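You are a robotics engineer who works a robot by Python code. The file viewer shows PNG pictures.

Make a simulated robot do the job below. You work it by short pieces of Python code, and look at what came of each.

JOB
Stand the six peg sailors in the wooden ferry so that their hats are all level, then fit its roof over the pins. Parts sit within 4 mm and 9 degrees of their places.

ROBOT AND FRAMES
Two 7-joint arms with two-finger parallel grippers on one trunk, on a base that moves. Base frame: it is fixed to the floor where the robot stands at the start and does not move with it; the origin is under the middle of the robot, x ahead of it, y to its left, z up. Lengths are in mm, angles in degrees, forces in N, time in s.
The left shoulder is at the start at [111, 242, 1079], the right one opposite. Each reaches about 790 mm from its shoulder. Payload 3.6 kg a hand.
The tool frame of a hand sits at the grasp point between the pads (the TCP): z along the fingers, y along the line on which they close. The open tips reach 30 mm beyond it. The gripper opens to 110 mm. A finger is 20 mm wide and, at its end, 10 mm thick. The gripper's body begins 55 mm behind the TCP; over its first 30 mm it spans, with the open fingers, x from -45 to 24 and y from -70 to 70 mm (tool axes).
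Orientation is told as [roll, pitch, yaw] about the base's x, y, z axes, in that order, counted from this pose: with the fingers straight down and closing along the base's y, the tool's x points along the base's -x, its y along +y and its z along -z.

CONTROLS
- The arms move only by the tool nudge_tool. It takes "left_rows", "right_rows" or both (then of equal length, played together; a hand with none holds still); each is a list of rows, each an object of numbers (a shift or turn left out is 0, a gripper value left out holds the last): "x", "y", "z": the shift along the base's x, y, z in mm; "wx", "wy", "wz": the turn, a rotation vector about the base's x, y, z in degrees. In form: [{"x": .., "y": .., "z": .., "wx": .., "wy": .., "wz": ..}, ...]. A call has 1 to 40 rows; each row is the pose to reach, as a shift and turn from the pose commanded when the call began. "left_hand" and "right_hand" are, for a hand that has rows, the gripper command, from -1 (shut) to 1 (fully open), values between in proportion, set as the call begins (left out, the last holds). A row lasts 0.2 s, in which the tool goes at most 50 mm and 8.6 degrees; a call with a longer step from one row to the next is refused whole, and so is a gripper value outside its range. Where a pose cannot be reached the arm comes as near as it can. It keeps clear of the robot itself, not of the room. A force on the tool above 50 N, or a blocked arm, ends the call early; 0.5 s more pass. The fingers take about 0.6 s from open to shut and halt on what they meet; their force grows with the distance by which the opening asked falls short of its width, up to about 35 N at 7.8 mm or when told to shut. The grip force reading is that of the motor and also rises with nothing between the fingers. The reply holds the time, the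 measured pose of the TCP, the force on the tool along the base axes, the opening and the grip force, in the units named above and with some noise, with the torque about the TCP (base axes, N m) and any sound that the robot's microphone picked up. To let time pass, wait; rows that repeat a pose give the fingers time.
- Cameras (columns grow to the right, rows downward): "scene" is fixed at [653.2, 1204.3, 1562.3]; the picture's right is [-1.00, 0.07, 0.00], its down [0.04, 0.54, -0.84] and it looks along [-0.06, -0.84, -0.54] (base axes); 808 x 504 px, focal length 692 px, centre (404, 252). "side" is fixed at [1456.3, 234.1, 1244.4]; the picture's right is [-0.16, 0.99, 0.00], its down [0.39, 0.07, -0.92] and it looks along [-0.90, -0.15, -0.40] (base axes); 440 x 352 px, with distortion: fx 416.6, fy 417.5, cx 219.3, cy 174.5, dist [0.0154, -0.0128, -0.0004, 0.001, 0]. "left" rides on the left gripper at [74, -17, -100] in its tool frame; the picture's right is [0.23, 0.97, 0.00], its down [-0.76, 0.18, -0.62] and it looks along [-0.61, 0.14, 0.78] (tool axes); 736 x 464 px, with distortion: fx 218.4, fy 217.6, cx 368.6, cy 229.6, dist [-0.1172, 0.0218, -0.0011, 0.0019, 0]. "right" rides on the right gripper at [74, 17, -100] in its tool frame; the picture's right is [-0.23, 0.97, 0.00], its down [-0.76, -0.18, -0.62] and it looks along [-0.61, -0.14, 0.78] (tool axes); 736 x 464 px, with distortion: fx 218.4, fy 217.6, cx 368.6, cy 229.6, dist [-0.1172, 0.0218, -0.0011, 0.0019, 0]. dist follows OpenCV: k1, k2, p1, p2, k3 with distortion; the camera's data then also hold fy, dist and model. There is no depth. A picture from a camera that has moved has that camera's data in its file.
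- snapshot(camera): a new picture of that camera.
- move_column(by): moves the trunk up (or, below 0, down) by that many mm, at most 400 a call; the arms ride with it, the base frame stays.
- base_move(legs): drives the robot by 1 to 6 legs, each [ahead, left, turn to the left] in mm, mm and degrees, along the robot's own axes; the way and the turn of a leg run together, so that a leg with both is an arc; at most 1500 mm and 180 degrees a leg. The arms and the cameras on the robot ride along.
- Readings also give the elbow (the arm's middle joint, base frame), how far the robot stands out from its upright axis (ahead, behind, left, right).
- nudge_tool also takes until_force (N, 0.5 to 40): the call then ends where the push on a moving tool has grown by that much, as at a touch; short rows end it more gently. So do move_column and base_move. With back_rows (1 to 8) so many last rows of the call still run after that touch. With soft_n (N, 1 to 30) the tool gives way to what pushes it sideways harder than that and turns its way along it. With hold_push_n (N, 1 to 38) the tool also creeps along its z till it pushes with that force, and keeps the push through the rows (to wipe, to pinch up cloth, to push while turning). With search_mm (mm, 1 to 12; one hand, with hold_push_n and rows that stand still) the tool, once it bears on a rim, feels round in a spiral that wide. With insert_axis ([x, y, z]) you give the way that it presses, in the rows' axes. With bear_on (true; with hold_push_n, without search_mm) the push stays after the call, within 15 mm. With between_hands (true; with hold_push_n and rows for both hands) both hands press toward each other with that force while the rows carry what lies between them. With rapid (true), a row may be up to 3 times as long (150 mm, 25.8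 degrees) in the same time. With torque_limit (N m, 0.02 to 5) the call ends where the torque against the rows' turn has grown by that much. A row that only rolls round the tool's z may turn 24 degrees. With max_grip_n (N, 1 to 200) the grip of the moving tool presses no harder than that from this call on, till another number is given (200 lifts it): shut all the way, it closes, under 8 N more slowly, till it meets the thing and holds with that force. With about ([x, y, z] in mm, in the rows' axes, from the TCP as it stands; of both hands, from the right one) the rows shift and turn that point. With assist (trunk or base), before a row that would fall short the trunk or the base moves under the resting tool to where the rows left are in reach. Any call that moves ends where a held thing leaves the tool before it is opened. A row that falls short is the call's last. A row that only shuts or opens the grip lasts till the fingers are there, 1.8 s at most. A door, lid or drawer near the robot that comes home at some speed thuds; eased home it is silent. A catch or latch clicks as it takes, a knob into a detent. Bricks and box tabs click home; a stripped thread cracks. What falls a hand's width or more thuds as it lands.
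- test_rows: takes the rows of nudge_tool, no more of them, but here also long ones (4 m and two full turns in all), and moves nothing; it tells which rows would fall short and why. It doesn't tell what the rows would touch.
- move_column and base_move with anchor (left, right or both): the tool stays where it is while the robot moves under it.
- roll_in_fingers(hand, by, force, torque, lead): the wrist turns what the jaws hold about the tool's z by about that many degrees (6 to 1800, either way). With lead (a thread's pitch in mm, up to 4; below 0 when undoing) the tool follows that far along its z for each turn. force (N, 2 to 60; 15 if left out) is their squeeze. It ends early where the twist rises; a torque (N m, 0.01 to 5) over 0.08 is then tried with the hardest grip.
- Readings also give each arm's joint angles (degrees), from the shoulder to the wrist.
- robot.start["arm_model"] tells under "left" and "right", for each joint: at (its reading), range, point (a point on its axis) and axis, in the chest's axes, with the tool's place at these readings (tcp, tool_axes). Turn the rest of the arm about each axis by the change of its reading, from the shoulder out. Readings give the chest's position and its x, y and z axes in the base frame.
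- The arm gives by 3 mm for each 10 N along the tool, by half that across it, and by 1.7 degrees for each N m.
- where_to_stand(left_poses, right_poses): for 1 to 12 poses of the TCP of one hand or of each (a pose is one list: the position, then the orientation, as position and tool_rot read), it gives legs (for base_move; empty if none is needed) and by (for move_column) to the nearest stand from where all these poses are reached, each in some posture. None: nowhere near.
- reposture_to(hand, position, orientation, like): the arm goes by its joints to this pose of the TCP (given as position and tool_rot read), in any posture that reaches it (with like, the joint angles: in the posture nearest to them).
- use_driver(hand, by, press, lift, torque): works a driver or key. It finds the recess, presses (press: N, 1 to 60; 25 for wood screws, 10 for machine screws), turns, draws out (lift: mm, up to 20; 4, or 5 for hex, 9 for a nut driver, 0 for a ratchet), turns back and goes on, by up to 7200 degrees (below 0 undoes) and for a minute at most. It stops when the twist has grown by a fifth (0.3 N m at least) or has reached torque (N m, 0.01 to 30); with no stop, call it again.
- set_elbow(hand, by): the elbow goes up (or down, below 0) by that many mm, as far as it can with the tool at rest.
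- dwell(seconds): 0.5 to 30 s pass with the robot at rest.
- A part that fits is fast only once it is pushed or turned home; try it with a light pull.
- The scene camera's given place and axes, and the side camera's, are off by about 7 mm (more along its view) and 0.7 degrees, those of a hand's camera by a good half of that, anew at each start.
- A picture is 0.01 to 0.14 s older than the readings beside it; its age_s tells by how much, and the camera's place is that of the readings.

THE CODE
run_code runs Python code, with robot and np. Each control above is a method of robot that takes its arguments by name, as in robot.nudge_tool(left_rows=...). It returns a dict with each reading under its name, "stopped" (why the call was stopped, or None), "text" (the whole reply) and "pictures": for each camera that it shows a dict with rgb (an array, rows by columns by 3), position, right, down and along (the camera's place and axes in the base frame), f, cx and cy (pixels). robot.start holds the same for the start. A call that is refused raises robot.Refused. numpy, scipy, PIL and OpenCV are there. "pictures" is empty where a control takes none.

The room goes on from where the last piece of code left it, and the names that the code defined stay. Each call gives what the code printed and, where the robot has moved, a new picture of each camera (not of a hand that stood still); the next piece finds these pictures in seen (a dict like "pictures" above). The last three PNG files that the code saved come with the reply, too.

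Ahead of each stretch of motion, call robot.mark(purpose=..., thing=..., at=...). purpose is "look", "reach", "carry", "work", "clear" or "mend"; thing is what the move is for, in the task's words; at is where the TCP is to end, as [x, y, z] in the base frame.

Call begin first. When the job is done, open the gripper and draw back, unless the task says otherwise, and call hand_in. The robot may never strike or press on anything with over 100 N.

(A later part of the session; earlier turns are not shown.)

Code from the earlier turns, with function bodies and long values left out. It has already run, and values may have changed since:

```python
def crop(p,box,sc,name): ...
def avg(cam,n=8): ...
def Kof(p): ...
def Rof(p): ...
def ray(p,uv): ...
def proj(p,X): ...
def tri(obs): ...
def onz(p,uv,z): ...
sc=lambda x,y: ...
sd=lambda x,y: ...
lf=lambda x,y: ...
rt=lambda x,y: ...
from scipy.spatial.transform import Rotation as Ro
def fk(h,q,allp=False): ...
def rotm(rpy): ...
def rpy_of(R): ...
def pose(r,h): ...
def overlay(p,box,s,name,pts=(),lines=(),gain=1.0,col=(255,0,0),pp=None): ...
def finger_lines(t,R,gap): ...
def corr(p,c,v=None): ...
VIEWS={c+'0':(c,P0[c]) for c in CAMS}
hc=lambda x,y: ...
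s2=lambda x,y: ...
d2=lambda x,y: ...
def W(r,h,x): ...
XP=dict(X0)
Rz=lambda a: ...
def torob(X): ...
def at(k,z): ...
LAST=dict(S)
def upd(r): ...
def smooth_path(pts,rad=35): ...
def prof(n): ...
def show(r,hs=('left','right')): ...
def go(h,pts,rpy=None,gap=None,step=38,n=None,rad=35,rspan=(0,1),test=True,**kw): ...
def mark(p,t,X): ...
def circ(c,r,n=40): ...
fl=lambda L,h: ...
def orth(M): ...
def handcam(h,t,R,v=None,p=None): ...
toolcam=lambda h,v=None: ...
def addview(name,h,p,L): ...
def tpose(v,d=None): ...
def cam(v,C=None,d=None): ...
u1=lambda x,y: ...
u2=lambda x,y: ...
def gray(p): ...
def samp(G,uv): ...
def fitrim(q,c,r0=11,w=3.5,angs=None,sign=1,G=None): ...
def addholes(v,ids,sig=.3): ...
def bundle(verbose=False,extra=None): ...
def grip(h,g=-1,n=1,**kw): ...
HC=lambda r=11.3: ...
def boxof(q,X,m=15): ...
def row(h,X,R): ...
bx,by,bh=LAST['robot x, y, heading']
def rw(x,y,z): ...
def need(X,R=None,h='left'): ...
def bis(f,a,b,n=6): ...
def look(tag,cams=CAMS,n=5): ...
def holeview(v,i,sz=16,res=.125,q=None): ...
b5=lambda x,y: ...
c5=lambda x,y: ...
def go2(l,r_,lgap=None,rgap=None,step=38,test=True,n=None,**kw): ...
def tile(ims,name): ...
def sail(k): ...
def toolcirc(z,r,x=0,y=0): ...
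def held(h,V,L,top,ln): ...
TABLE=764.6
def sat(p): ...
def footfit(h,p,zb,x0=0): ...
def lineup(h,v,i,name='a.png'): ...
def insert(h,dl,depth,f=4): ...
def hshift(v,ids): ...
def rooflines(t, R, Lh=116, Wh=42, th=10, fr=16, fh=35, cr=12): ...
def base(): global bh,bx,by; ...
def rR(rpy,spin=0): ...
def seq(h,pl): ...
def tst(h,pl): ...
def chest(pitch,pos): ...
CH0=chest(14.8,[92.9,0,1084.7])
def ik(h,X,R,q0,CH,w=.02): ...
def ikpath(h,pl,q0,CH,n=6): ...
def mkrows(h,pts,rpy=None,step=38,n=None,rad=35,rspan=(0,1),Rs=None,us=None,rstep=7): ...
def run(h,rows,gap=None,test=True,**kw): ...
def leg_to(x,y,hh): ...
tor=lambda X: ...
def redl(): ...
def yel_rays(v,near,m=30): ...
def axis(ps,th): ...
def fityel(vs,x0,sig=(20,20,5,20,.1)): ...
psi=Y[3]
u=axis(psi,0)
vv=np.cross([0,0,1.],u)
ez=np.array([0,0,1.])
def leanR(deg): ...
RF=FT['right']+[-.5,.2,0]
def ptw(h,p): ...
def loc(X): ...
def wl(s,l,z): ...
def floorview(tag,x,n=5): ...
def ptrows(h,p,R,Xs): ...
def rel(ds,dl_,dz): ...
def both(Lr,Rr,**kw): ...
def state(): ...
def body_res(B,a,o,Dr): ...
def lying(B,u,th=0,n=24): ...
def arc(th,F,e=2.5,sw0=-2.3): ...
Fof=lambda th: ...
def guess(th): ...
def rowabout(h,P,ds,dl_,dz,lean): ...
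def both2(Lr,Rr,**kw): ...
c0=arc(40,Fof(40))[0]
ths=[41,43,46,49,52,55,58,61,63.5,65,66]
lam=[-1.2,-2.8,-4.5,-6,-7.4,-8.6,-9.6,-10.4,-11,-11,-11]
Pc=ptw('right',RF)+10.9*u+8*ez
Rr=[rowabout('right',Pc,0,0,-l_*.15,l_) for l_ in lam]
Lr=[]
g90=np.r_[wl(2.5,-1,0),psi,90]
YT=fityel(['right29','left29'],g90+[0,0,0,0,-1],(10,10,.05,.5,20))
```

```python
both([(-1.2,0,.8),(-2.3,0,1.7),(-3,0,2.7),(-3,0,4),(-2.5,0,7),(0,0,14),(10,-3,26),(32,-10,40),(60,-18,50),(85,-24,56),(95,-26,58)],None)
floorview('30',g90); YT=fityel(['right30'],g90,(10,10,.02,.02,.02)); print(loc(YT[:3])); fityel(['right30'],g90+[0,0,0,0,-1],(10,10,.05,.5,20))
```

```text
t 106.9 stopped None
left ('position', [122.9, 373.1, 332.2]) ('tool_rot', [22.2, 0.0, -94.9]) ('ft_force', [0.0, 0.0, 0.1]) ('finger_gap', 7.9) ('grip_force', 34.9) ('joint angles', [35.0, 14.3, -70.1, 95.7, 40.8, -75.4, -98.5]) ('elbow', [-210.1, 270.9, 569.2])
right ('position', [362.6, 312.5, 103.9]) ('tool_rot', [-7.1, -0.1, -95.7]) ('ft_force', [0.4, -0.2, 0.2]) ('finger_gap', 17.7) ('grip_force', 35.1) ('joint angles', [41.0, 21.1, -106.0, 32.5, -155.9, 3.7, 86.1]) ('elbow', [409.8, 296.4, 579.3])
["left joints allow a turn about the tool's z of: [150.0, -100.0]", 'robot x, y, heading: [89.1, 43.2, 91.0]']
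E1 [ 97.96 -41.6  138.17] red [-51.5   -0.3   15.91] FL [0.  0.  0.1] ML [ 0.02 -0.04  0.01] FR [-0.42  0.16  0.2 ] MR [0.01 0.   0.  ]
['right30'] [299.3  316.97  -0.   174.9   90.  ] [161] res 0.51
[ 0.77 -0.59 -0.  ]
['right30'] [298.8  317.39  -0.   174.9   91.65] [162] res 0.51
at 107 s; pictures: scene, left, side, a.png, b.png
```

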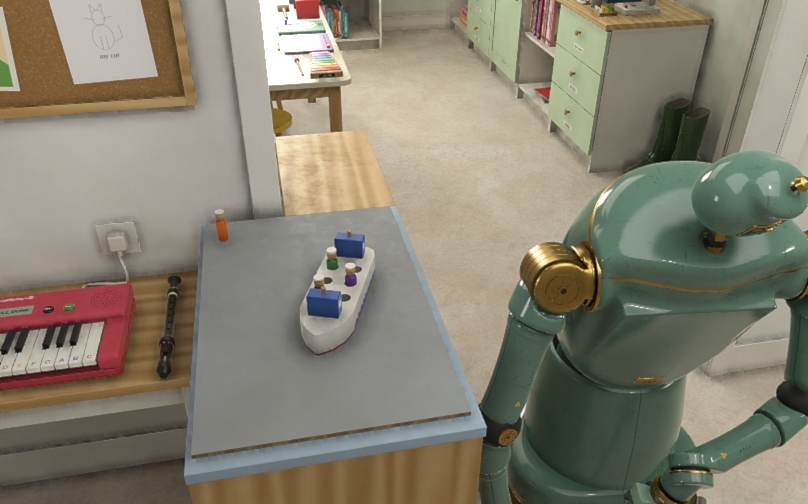

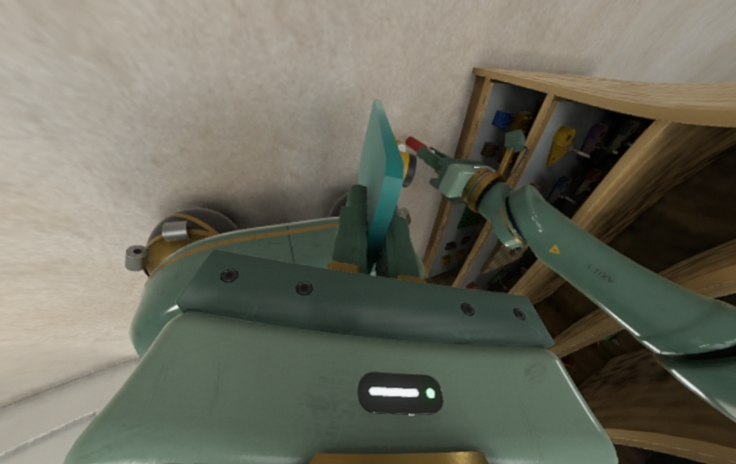

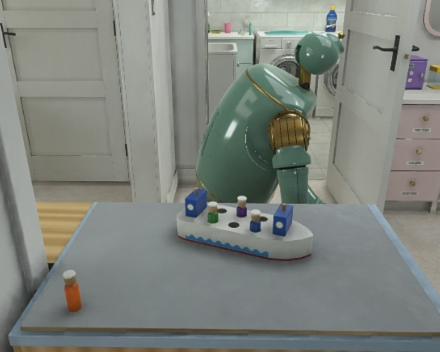

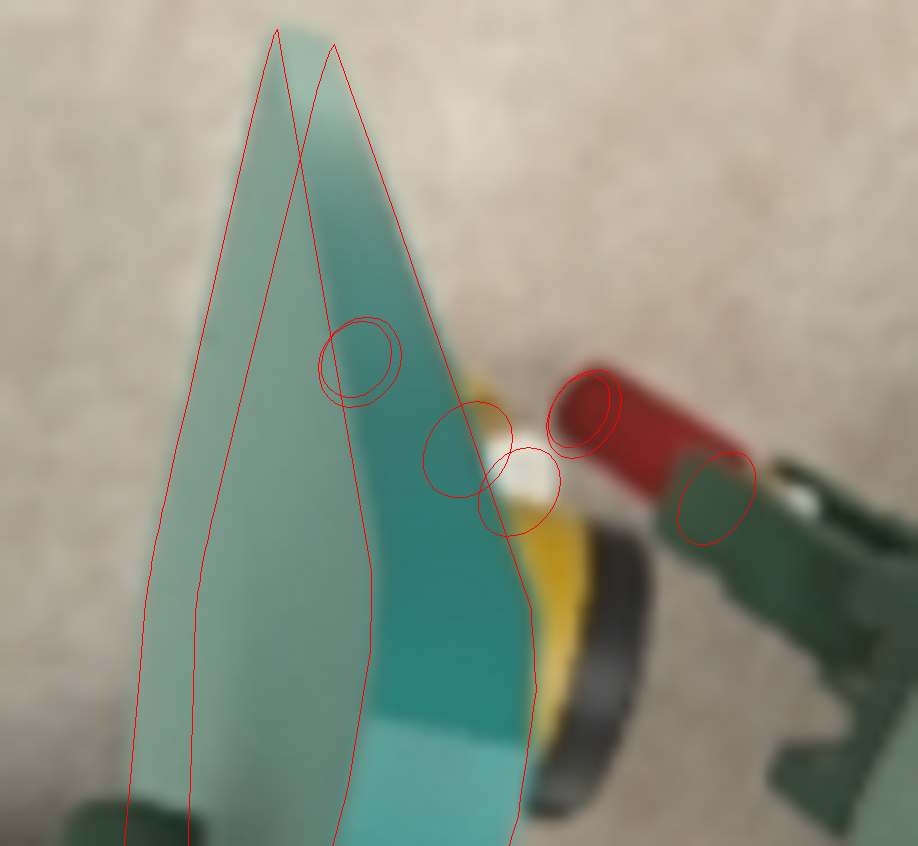

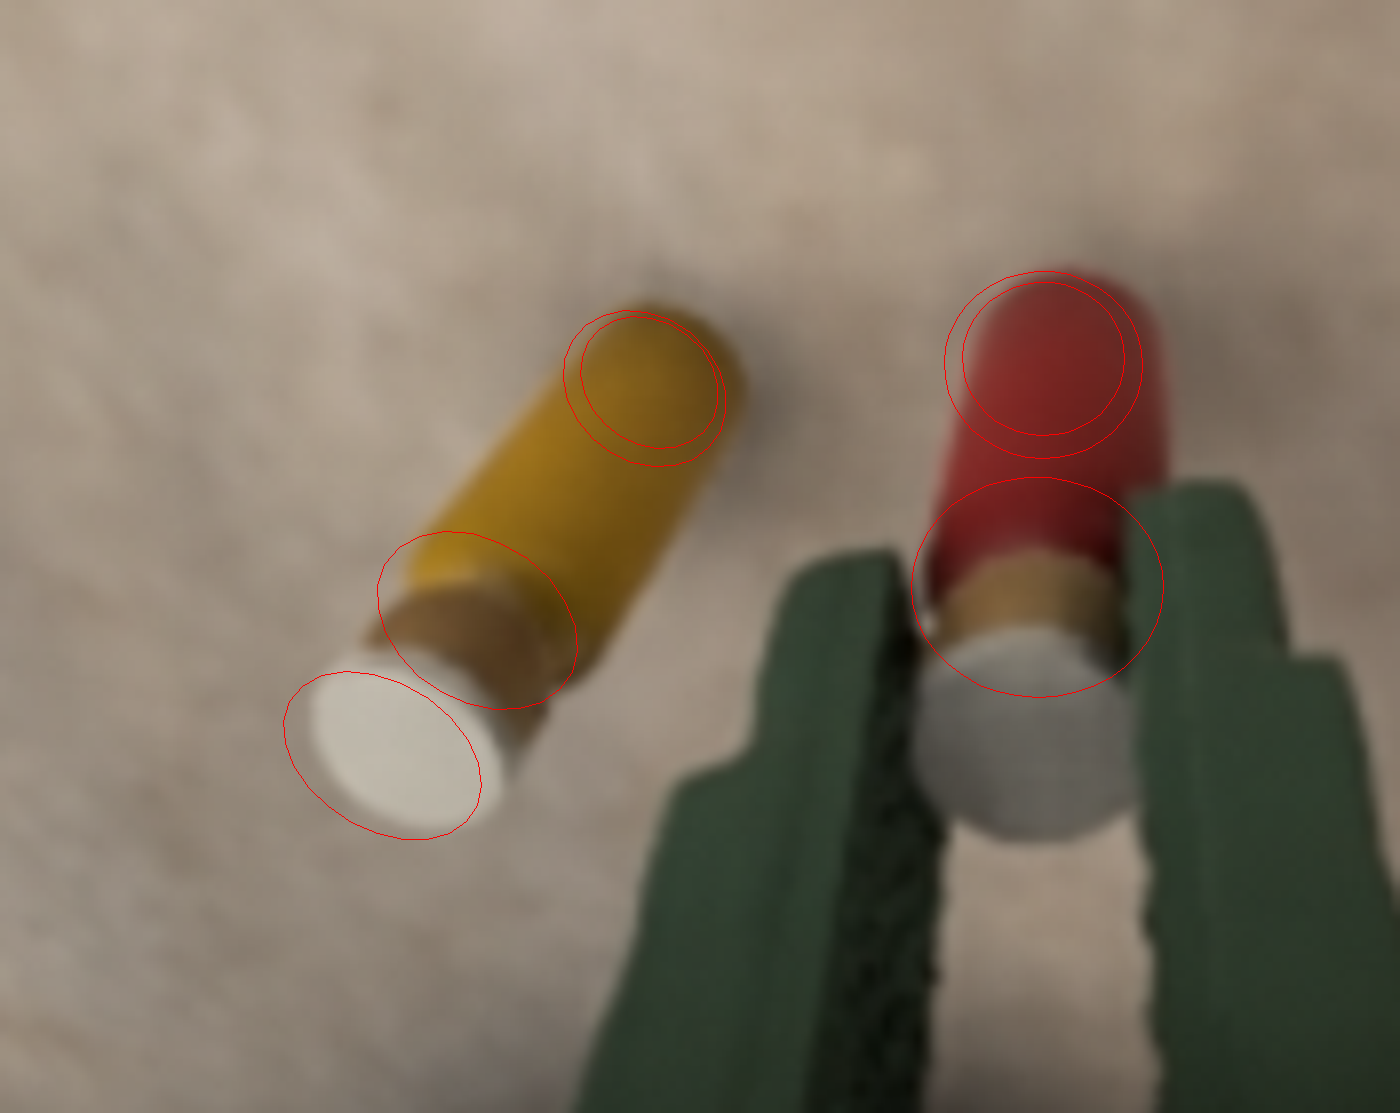

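```python
YS=onz(cam('right30'),np.array(boxof(cam('right30'),lying(g90[:3],u,90)+redl()[:1],35)[:2])+np.array([407,745])/8.86,79.5); print(YS,tor(YS))
CH2=(tor(LAST['chest position']),Rz(-bh)@np.array(LAST['chest axes']).T); print(CH2[0])
def tabgap(X):
    Wd=rw(*X); n_=Wd[0]*.9907+Wd[1]*.1358; t_=-Wd[0]*.1358+Wd[1]*.9907
    return np.linalg.norm([max(530-n_,0),max(t_-402,0),max(Wd[2]-767,0)])
def simrows(h,rows,CH,start=None,q0=None,every=2):
    t0,Ra=start or pose(LAST,h); q=np.array(q0 if q0 is not None else LAST[h+'_joint angles'],float); gm=1e9
    for i,rr in enumerate(rows):
        X=t0+[rr['x'],rr['y'],rr['z']]; R=Ro.from_rotvec(np.radians([rr['wx'],rr['wy'],rr['wz']])).as_matrix()@Ra
        q,e,el=ik(h,tor(X),Rz(-bh)@R,q,CH); pts=[CH[0]+CH[1]@p for p in fk(h,q,True)[2]]
        g=min(tabgap(a+(b-a)*f) for a,b in ((pts[1],pts[3]),(pts[3],pts[5])) for f in np.linspace(0,1,9)); gm=min(g,gm)
        if i%every==0 or i==len(rows)-1: print(i,X.round(),q.round(),'err',round(e,1),'elbow',rw(*el).round(),'gap',round(g))
    print('min gap',gm); return q
fr=footfit('right',VIEWS['right30'][1],87.8)
H0=tor(XP['h0']); print(H0)
upP=[rw(340,-262,125),rw(470,-205,185),rw(650,-190,325),rw(765,-200,540),rw(780,-240,760),rw(700,-380,920),rw(420,-600,990),np.r_[XP['h0'][:2],985],XP['h0']+[0,0,88+22]]
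upR=[rR([0,0,-180]),rR([0,0,-140]),rR([0,0,-120]),rotm([0,0,-30])]
rows=mkrows('right',upP,Rs=upR,us=[0,.07,.45,.65,.95],rad=70,step=48); print(len(rows))
simrows('right',rows,CH2)
```

```text
[301.3  326.35  79.5 ] [ 279.4  -217.21   79.5 ]
[186.06   1.85 887.7 ]
right foot [-0.59  2.55] 0.15 free r [-0.7   2.54 10.3 ]
[  58.93 -580.87  812.82]
42
0 [360. 322. 106.] [  43.   22. -107.   35. -156.    6.   86.] err 0.0 elbow [415. 304. 582.] gap 78
2 [340. 392. 129.] [  55.   22. -119.   45. -146.   19.   78.] err 0.0 elbow [415. 363. 599.] gap 69
4 [306. 474. 165.] [  67.   19. -125.   50. -131.   28.   62.] err 0.0 elbow [399. 419. 624.] gap 78
6 [283. 553. 214.] [  78.   17. -124.   53. -119.   36.   43.] err 0.0 elbow [392. 462. 656.] gap 79
8 [275. 628. 272.] [  86.   17. -122.   53. -109.   44.   24.] err 0.0 elbow [389. 495. 692.] gap 85
10 [269. 697. 338.] [  94.   16. -119.   49. -102.   54.    6.] err 0.0 elbow [381. 520. 727.] gap 98
12 [271. 747. 419.] [ 104.   17. -119.   51.  -99.   63.   -6.] err 0.0 elbow [387. 540. 776.] gap 99
14 [275. 791. 504.] [ 113.   16. -118.   47.  -95.   74.  -20.] err 0.0 elbow [382. 553. 820.] gap 122
16 [286. 815. 596.] [ 122.   17. -118.   47.  -94.   84.  -33.] err 0.0 elbow [387. 558. 871.] gap 145
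18 [303. 822. 690.] [ 132.   19. -119.   48.  -93.   94.  -45.] err 0.0 elbow [398. 552. 923.] gap 171
20 [336. 815. 778.] [ 142.   22. -122.   48.  -93.  105.  -58.] err 0.0 elbow [415. 536. 971.] gap 192
22 [394. 784. 848.] [ 153.   30. -126.   54.  -94.  113.  -71.] err 0.0 elbow [ 455.  503. 1012.] gap 196
24 [455. 744. 910.] [ 164.   36. -132.   57.  -97.  121.  -86.] err 0.0 elbow [ 488.  462. 1043.] gap 198
26 [516. 677. 938.] [ 170.   51. -123.   68. -119.  138. -100.] err 0.0 elbow [ 551.  408. 1029.] gap 186
28 [575. 604. 957.] [ 170.   67. -108.   78. -152.  164. -123.] err 16.7 elbow [600. 360. 983.] gap 164
30 [635. 531. 975.] [ 170.   82.  -96.   85. -160.  164. -129.] err 69.9 elbow [629. 308. 931.] gap 139
32 [676. 447. 988.] [  58.  121.   -5.   79. -139.  164. -147.] err 0.0 elbow [ 595.  211. 1032.] gap 184
34 [677. 352. 988.] [  79.  132.  -25.   88. -135.  164. -154.] err 0.0 elbow [ 570.  127. 1030.] gap 190
36 [674. 256. 987.] [  89.  145.  -38.   92. -132.  163. -165.] err 0.0 elbow [ 521.   59. 1029.] gap 199
38 [670. 160. 984.] [ 100.  147.  -42.   91. -142.  164. -172.] err 58.4 elbow [516.  28. 989.] gap 190
40 [669. 113. 932.] [ 108.  147.  -50.   93. -149.  164. -172.] err 84.8 elbow [519.  16. 954.] gap 175
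41 [669. 112. 923.] [ 108.  147.  -52.   94. -149.  163. -172.] err 83.6 elbow [519.  16. 950.] gap 173
min gap 69.49272588413191
at 107 s; pictures: none, as the robot has not moved
```

```python
b=boxof(cam('right30'),lying(g90[:3],u,90)+redl()[:1],35); YS=onz(cam('right30'),np.array(b[:2])+np.array([407,745])/min(9,1400/(b[2]-b[0])),79.5); print(YS,tor(YS))
rows1=mkrows('right',[rw(300,-272,112),rw(322,-232,128)],Rs=[rR([0,0,-180])],step=20); q=simrows('right',rows1,CH2)
for f_ in np.linspace(0,1,6)[1:]:
    CH=chest(31+(14.8-31)*f_,[186+(93-186)*f_,0,887.7+197*f_]); q,e,el=ik('right',np.array([322,-232,128+197*f_]),rotm([0,0,-180]),q,CH); print(q.round(),round(e,1),el.round(),round(tabgap(el)))
sv=dict(LAST); LAST['right_position']=rw(322,-232,325); LAST['right_tool_rot']=rpy_of(rR([0,0,-180]))
upP=[rw(430,-205,410),rw(570,-195,560),rw(670,-215,780),rw(600,-370,960),rw(380,-585,995),np.r_[XP['h0'][:2],990],XP['h0']+[0,0,88+22]]
upR=[rR([0,0,-125]),rotm([0,0,-70])]
rows=mkrows('right',upP,Rs=upR,us=[0,.5,.95],rad=70,step=46); print(len(rows))
simrows('right',rows,CH0,q0=q); LAST.update(sv)
```

```text
[300.52 318.03  79.5 ] [ 271.1  -216.28   79.5 ]
0 [362. 316. 105.] [  42.   22. -106.   34. -157.    5.   86.] err 0.0 elbow [413. 299. 581.] gap 80
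2 [352. 341. 112.] [  46.   22. -111.   39. -155.   13.   84.] err 0.0 elbow [415. 322. 586.] gap 75
4 [327. 363. 123.] [  51.   21. -114.   46. -157.   23.   81.] err 0.0 elbow [410. 344. 591.] gap 77
6 [315. 369. 128.] [  53.   20. -115.   48. -158.   27.   80.] err 0.0 elbow [406. 352. 592.] gap 80
min gap 74.54381280815142
[  51.   18. -117.   44. -150.   25.   76.] 0.0 [ 293. -314.  633.] 89
[  49.   16. -119.   41. -141.   23.   70.] 0.0 [ 282. -304.  674.] 100
[  47.   14. -119.   36. -130.   22.   60.] 0.0 [ 268. -293.  714.] 113
[  43.   11. -116.   29. -118.   22.   45.] 0.0 [ 249. -278.  752.] 130
[  37.    6. -105.   14. -103.   23.   18.] 0.2 [ 223. -245.  787.] 168
35
0 [313. 376. 331.] [  39.    9. -109.   22. -110.   24.   28.] err 0.0 elbow [347. 281. 792.] gap 150
2 [299. 432. 375.] [  51.   15. -115.   40. -119.   33.   36.] err 0.0 elbow [381. 331. 823.] gap 119
4 [285. 499. 435.] [  62.   18. -116.   49. -117.   42.   27.] err 0.0 elbow [394. 375. 863.] gap 117
6 [279. 561. 501.] [  72.   19. -116.   54. -112.   50.   13.] err 0.0 elbow [401. 408. 904.] gap 129
8 [277. 618. 572.] [  81.   19. -115.   54. -107.   59.   -1.] err 0.0 elbow [402. 433. 946.] gap 163
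10 [282. 659. 653.] [  91.   21. -115.   57. -103.   68.  -14.] err 0.0 elbow [411. 449. 995.] gap 210
12 [290. 696. 736.] [  99.   21. -115.   55. -100.   77.  -29.] err 0.0 elbow [ 411.  459. 1040.] gap 264
14 [325. 702. 817.] [ 109.   27. -116.   60.  -99.   85.  -41.] err 0.0 elbow [ 443.  451. 1090.] gap 310
16 [382. 678. 884.] [ 120.   38. -118.   71.  -99.   91.  -52.] err 0.0 elbow [ 496.  419. 1133.] gap 347
18 [442. 647. 944.] [ 130.   48. -121.   78. -101.   99.  -57.] err 0.0 elbow [ 539.  376. 1164.] gap 356
20 [508. 591. 969.] [ 140.   61. -126.   87. -107.  105.  -59.] err 0.0 elbow [ 588.  313. 1166.] gap 353
22 [572. 528. 980.] [ 153.   76. -131.   94. -118.  116.  -65.] err 0.0 elbow [ 624.  244. 1140.] gap 342
24 [635. 463. 990.] [ 162.   91. -128.   97. -143.  140.  -84.] err 0.0 elbow [ 641.  189. 1085.] gap 316
26 [667. 379. 994.] [ 137.  104.  -95.  104. -164.  162. -105.] err 0.0 elbow [ 639.  123. 1051.] gap 284
28 [668. 288. 993.] [ 122.  120.  -79.  114. -162.  164. -107.] err 0.0 elbow [ 616.   38. 1046.] gap 279
30 [668. 197. 991.] [ 117.  136.  -72.  119. -159.  164. -113.] err 0.0 elbow [ 570.  -38. 1044.] gap 277
32 [669. 118. 958.] [ 119.  147.  -75.  118. -164.  164. -124.] err 13.7 elbow [ 526.  -78. 1025.] gap 258
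34 [669. 112. 923.] [ 122.  147.  -81.  117. -164.  159. -121.] err 26.3 elbow [ 527.  -74. 1011.] gap 245
min gap 115.89759359282559
at 107 s; pictures: none, as the robot has not moved
```

```python
RP=np.array([578,405.,TABLE+1])
mark('mend','red peg sailor',RP+[0,0,88])
run('right',mkrows('right',[rw(300,-272,116),rw(316,-230,138)],Rs=[rR([0,0,-180])],step=22))
r=upd(robot.move_column(by=197)); show(r); base(); print(LAST['trunk travel left (down, up)'],LAST['stands out'])
RF=np.array([-1.1,2.7,87.8]); ar=np.array([0,2.7,70.]); ar/=np.linalg.norm(ar)
Rset=rotm([0,0,-50]); Rset=Ro.align_vectors([[0,0,-1]],[Rset@ar])[0].as_matrix()@Rset; print(rpy_of(Rset))
upP=[rw(430,-205,410),rw(570,-195,560),rw(665,-215,780),rw(590,-350,925),np.r_[RP[:2],925],RP+[0,0,10]-Rset@RF]
rows=mkrows('right',upP,Rs=[rR([0,0,-140]),Rset],us=[0,.55,.92],rad=70,step=44); print(len(rows))
CHn=lambda:(tor(LAST['chest position']),Rz(-bh)@np.array(LAST['chest axes']).T)
simrows('right',rows,CHn(),every=4); print(robot.test_rows(right_rows=rows)['text'])
```

```text
t 108.6 stopped None
right ('position', [316.3, 362.5, 136.3]) ('tool_rot', [-0.2, 0.0, -88.7]) ('ft_force', [0.6, 0.4, 1.3]) ('finger_gap', 17.7) ('grip_force', 35.0) ('joint angles', [49.5, 23.9, -106.2, 53.3, -163.0, 31.9, 74.2]) ('elbow', [423.0, 338.7, 593.6])
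["right joints allow a turn about the tool's z of: [100.0, -280.0]", 'robot x, y, heading: [89.0, 43.2, 91.0]']
t 111.6 stopped None
left ('position', [122.6, 372.4, 527.1]) ('tool_rot', [22.2, -0.2, -94.9]) ('ft_force', [0.4, 0.1, 0.8]) ('finger_gap', 7.9) ('grip_force', 35.4) ('joint angles', [42.3, 13.8, -85.1, 83.4, 56.5, -63.3, -97.3]) ('elbow', [-204.4, 293.9, 807.4])
right ('position', [313.5, 366.2, 333.0]) ('tool_rot', [0.2, 0.2, -88.7]) ('ft_force', [0.7, 0.6, -0.4]) ('finger_gap', 17.7) ('grip_force', 34.7) ('joint angles', [32.4, 14.5, -80.6, 32.4, -144.0, 33.1, 31.0]) ('elbow', [373.8, 258.0, 785.8])
['robot x, y, heading: [89.1, 43.3, 91.0]']
[-198.0, 565.0] [435.0, 303.0, 352.0, 357.0]
[ -2.21   0.   -50.  ]
28
0 [312. 373. 338.] [  33.   15.  -81.   34. -144.   35.   30.] err 0.0 elbow [377. 263. 788.] gap 123
4 [286. 493. 429.] [  49.   20.  -86.   50. -141.   54.   17.] err 0.0 elbow [404. 332. 830.] gap 104
8 [277. 606. 555.] [  67.   22.  -88.   55. -133.   71.   -4.] err 0.0 elbow [411. 399. 896.] gap 132
12 [286. 680. 707.] [  85.   25.  -90.   58. -127.   88.  -25.] err 0.0 elbow [424. 440. 981.] gap 211
16 [358. 677. 849.] [ 101.   39.  -92.   71. -123.  103.  -40.] err 0.0 elbow [ 493.  423. 1062.] gap 290
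20 [465. 582. 925.] [ 112.   65.  -93.   94. -123.  114.  -47.] err 0.0 elbow [ 592.  323. 1098.] gap 324
24 [557. 439. 921.] [ 114.   95.  -93.  115. -127.  120.  -59.] err 0.0 elbow [ 639.  166. 1077.] gap 310
27 [578. 406. 863.] [ 112.  102. -101.  118. -125.  107.  -58.] err 0.0 elbow [ 637.  127. 1068.] gap 286
min gap 103.60967352359143
every row is in reach
at 112 s; pictures: scene, right, left, side
```

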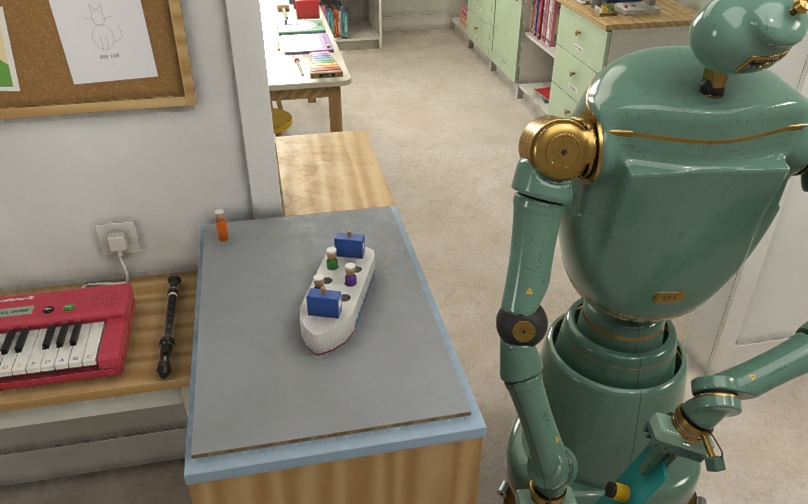

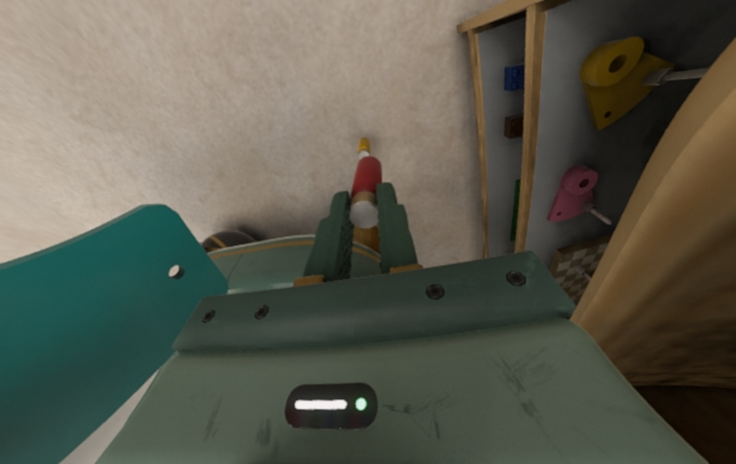

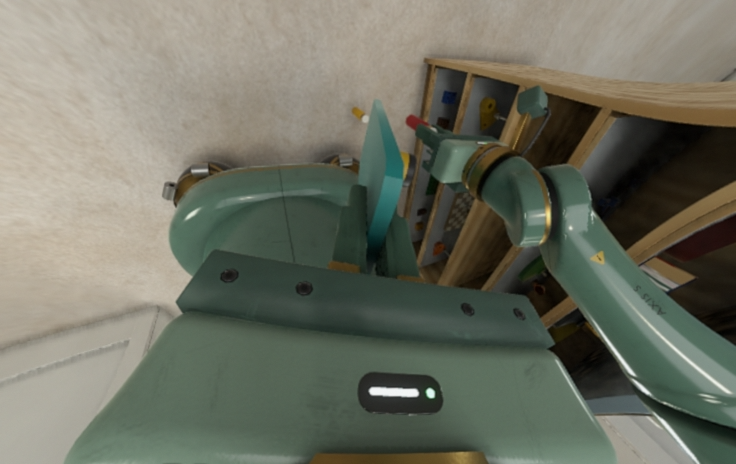

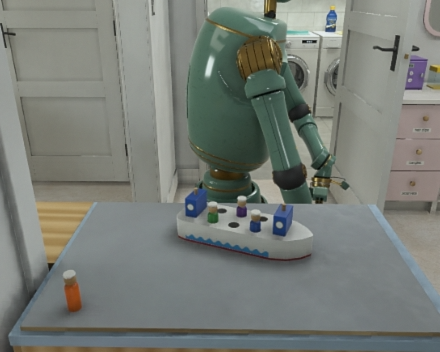

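```python
RP=np.array([590,388.,TABLE+1])
upP=[rw(430,-205,410),rw(570,-195,560),rw(665,-215,780),rw(590,-350,925),np.r_[RP[:2],925],RP+[0,0,8]-Rset@RF]
run('right',mkrows('right',upP,Rs=[rR([0,0,-140]),Rset],us=[0,.55,.92],rad=70,step=42))
V31=look('31',['right','side'],n=3); f=footfit('right',V31['right'],87.8)
if abs(f[1]-2.55)<1 and abs(f[0]+.6)<1.5:
    run('right',[dict(z=-z) for z in (3,5.5,7.5,9,10.5,12)],until_force=2.5)
    V32=look('32',['side','scene'],n=3)
    tile([overlay(V32[k],boxof(cam(k+'0'),[circ(RP,11),circ(RP+[0,0,80],11)],14),10,None,lines=[circ(RP,10),circ(RP+[0,0,52],10.7)],pp=cam(k+'0')) for k in ('scene','side')],'a.png')
```

```text
t 117.7 stopped None
right ('position', [591.6, 386.2, 862.8]) ('tool_rot', [-2.6, 0.1, -50.0]) ('ft_force', [-0.7, 0.0, -0.5]) ('finger_gap', 17.7) ('grip_force', 34.9) ('joint angles', [114.3, 106.6, -102.8, 118.1, -126.5, 108.6, -61.9]) ('elbow', [636.1, 102.1, 1063.4])
["right joints allow a turn about the tool's z of: [260.0, -110.0]", 'robot x, y, heading: [89.0, 43.2, 91.0]']
right foot [-0.45  1.85] 0.08 free r [-0.96  1.81 10.63]
t 119.3 stopped stopped in row 6 (right hand): the force on the tool changed by as much as was asked; the commanded pose now lies on the row's line, as far along as the tool got
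right ('position', [592.0, 388.5, 853.4]) ('tool_rot', [-2.6, 0.1, -50.0]) ('ft_force', [-0.3, -0.8, 1.8]) ('finger_gap', 17.7) ('grip_force', 35.3) ('joint angles', [113.7, 106.2, -104.0, 117.7, -126.0, 106.3, -60.6]) ('elbow', [635.5, 107.2, 1062.6])
["right joints allow a turn about the tool's z of: [260.0, -110.0]", 'robot x, y, heading: [89.0, 43.2, 91.0]', "stopped in row 6 (right hand): the force on the tool changed by as much as was asked; the commanded pose now lies on the row's line, as far along as the tool got"]
at 119 s; pictures: scene, right, side, a.png
```

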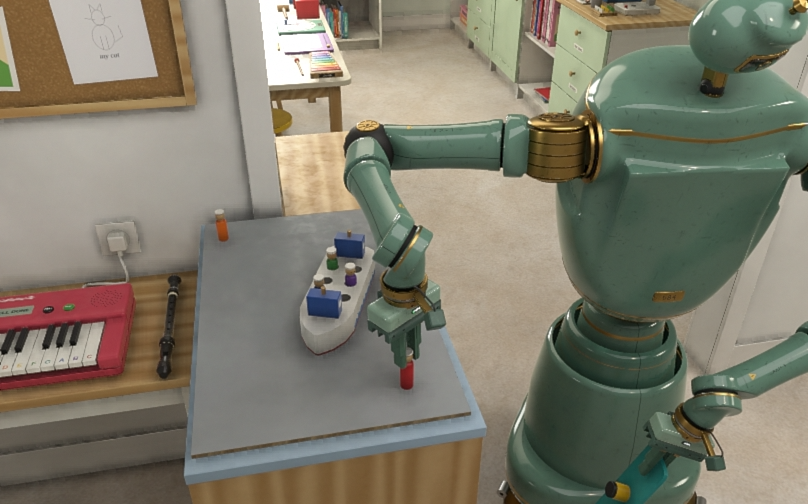

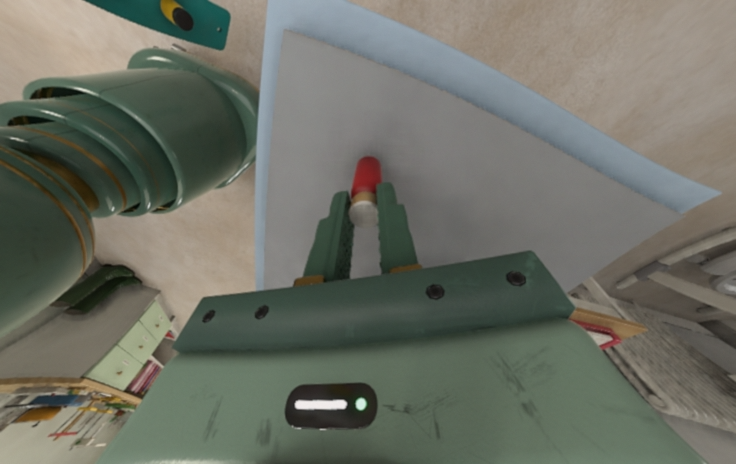

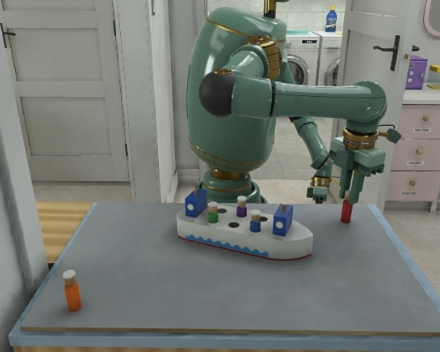

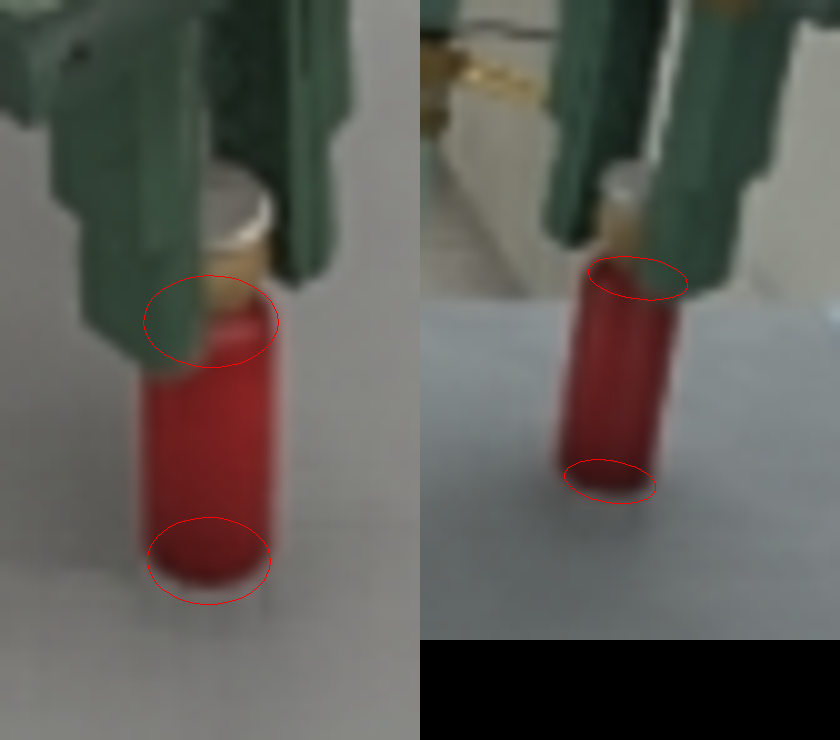

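```python
mark('mend','yellow peg sailor',[300.3,317.8,88])
grip('right',46/55-1)
t,R=pose(LAST,'right')
dnP=[t+[0,0,70],rw(590,-350,915),rw(665,-215,780),rw(570,-195,560),rw(430,-205,410),rw(318,-218,333)]
rows=mkrows('right',dnP,Rs=[rR([0,0,-145]),rR([0,0,-180])],us=[0.05,.45,1],rad=55,step=44)
simrows('right',rows,CHn(),every=40)
run('right',rows)
r=upd(robot.move_column(by=-198,until_force=8)); show(r); base(); print(LAST['trunk travel left (down, up)'],LAST['stands out'],tor(LAST['right_position']))
V33=look('33',['right'],n=5)
ys=lambda:[circ(YS,9.3),circ(np.r_[YS[:2],2],10.5)]
overlay(V33['right'],(290,130,450,280),6,'a.png',lines=ys()+fl(LAST,'right'),pp=cam('right33'),gain=1.4)
```

```text
t 120.2 stopped None
right ('position', [592.1, 388.1, 853.7]) ('tool_rot', [-2.4, 0.2, -50.0]) ('ft_force', [-0.2, 0.7, 0.2]) ('finger_gap', 45.5) ('grip_force', 0.1) ('joint angles', [113.8, 106.6, -103.9, 118.1, -126.0, 105.9, -60.5]) ('elbow', [637.0, 105.5, 1061.7])
["right joints allow a turn about the tool's z of: [260.0, -110.0]", 'robot x, y, heading: [89.0, 43.2, 91.0]']
0 [592. 388. 862.] [ 114.  107. -102.  118. -126.  108.  -61.] err 0.0 elbow [ 636.  106. 1064.] gap 285
27 [302. 365. 333.] [  33.   13.  -81.   31. -144.   33.   31.] err 0.0 elbow [365. 260. 785.] gap 134
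min gap 104.14834735867682
t 126.4 stopped None
right ('position', [300.0, 364.9, 332.6]) ('tool_rot', [0.0, -0.1, -88.9]) ('ft_force', [0.1, -0.7, 0.8]) ('finger_gap', 45.5) ('grip_force', 0.0) ('joint angles', [33.5, 12.2, -83.8, 30.1, -141.6, 32.6, 32.1]) ('elbow', [361.5, 261.9, 786.4])
["right joints allow a turn about the tool's z of: [150.0, -220.0]", 'robot x, y, heading: [89.0, 43.2, 91.0]']
t 139.4 stopped None
left ('position', [122.7, 373.7, 329.1]) ('tool_rot', [22.1, -0.2, -94.9]) ('ft_force', [0.4, -0.1, 1.0]) ('finger_gap', 7.9) ('grip_force', 35.1) ('joint angles', [50.5, 17.0, -89.4, 95.2, 43.4, -67.4, -84.0]) ('elbow', [-226.1, 343.8, 590.2])
right ('position', [300.8, 365.0, 135.4]) ('tool_rot', [0.1, -0.1, -88.9]) ('ft_force', [-0.3, -0.3, -0.3]) ('finger_gap', 45.5) ('grip_force', 0.0) ('joint angles', [47.6, 22.4, -101.4, 52.4, -164.0, 34.5, 70.0]) ('elbow', [414.3, 331.6, 586.8])
['robot x, y, heading: [89.0, 43.2, 91.0]']
[0.0, 763.0] [436.0, 303.0, 361.0, 405.0] [ 318.05 -217.38  135.4 ]
at 139 s; pictures: scene, right, left, side, a.png
```

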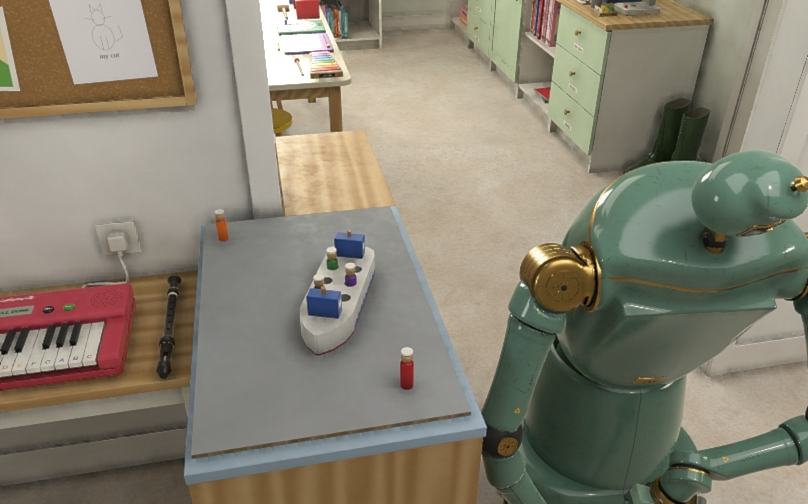

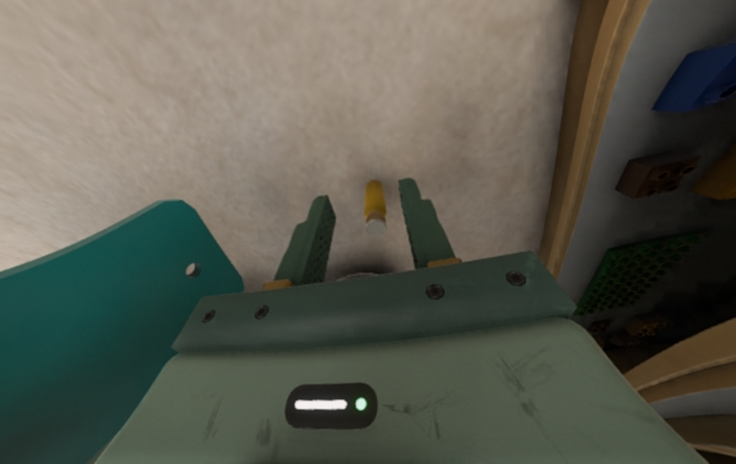

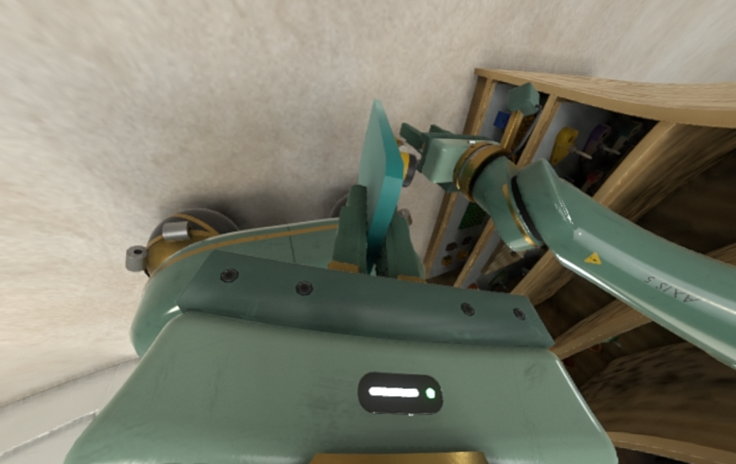

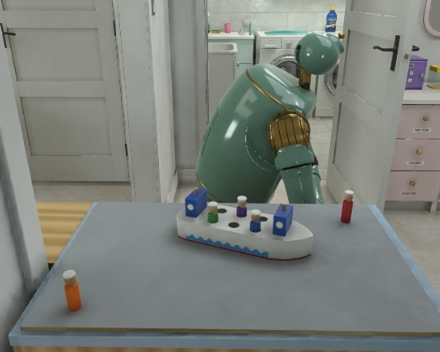

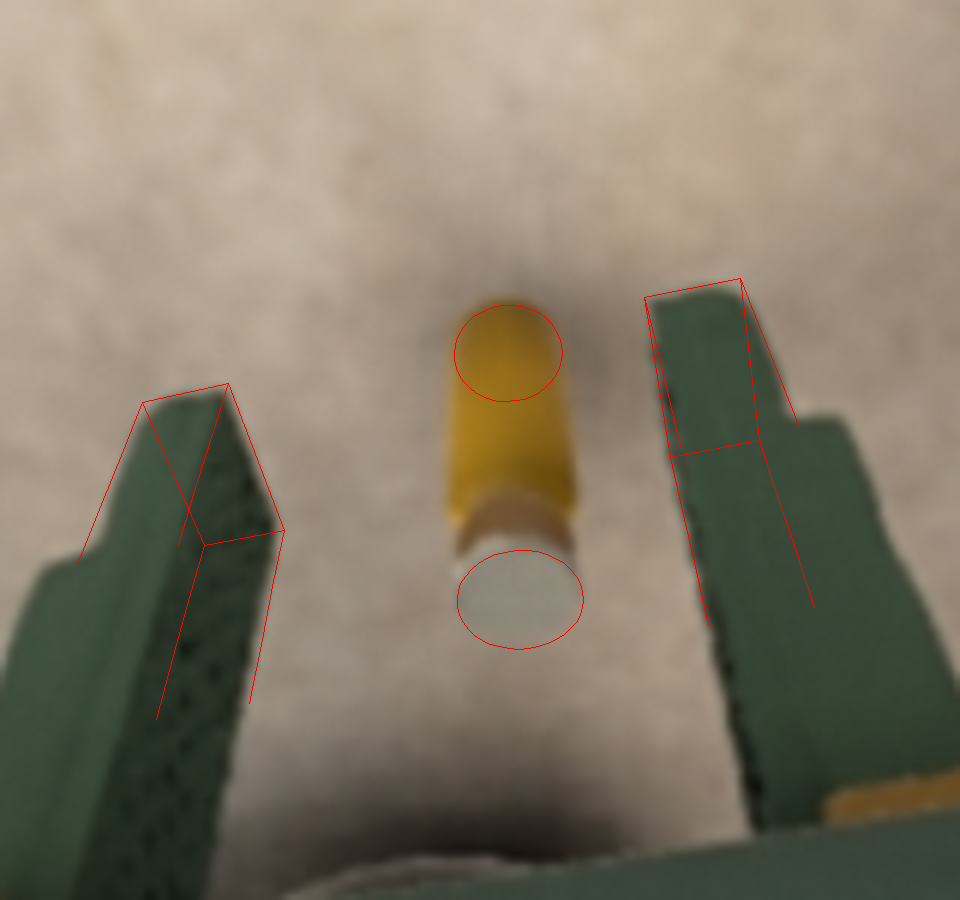

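```python
G=np.array([299.9,318.6,89.5])
run('right',mkrows('right',[G+[0,6,28],G],Rs=[rotm([0,0,-89])],step=14,rad=25))
V34=look('34',['right'],n=5)
overlay(V34['right'],(300,130,440,270),7,'a.png',lines=ys()+fl(LAST,'right'),pp=cam('right34'),gain=1.5)
footfit('right',V34['right'],LAST['right_position'][2])
```

```text
t 141.5 stopped None
right ('position', [299.2, 318.9, 89.5]) ('tool_rot', [-0.1, -0.1, -89.3]) ('ft_force', [0.0, 0.1, -0.4]) ('finger_gap', 45.5) ('grip_force', 0.0) ('joint angles', [44.3, 3.9, -137.6, 18.9, -139.4, 10.2, 92.9]) ('elbow', [325.2, 302.5, 567.4])
["right joints allow a turn about the tool's z of: [160.0, -130.0]", 'robot x, y, heading: [89.0, 43.2, 91.0]']
right foot [0.54 0.64] 0.07 free r [1.48 0.91 9.4 ]
at 141 s; pictures: scene, right, side, a.png
```

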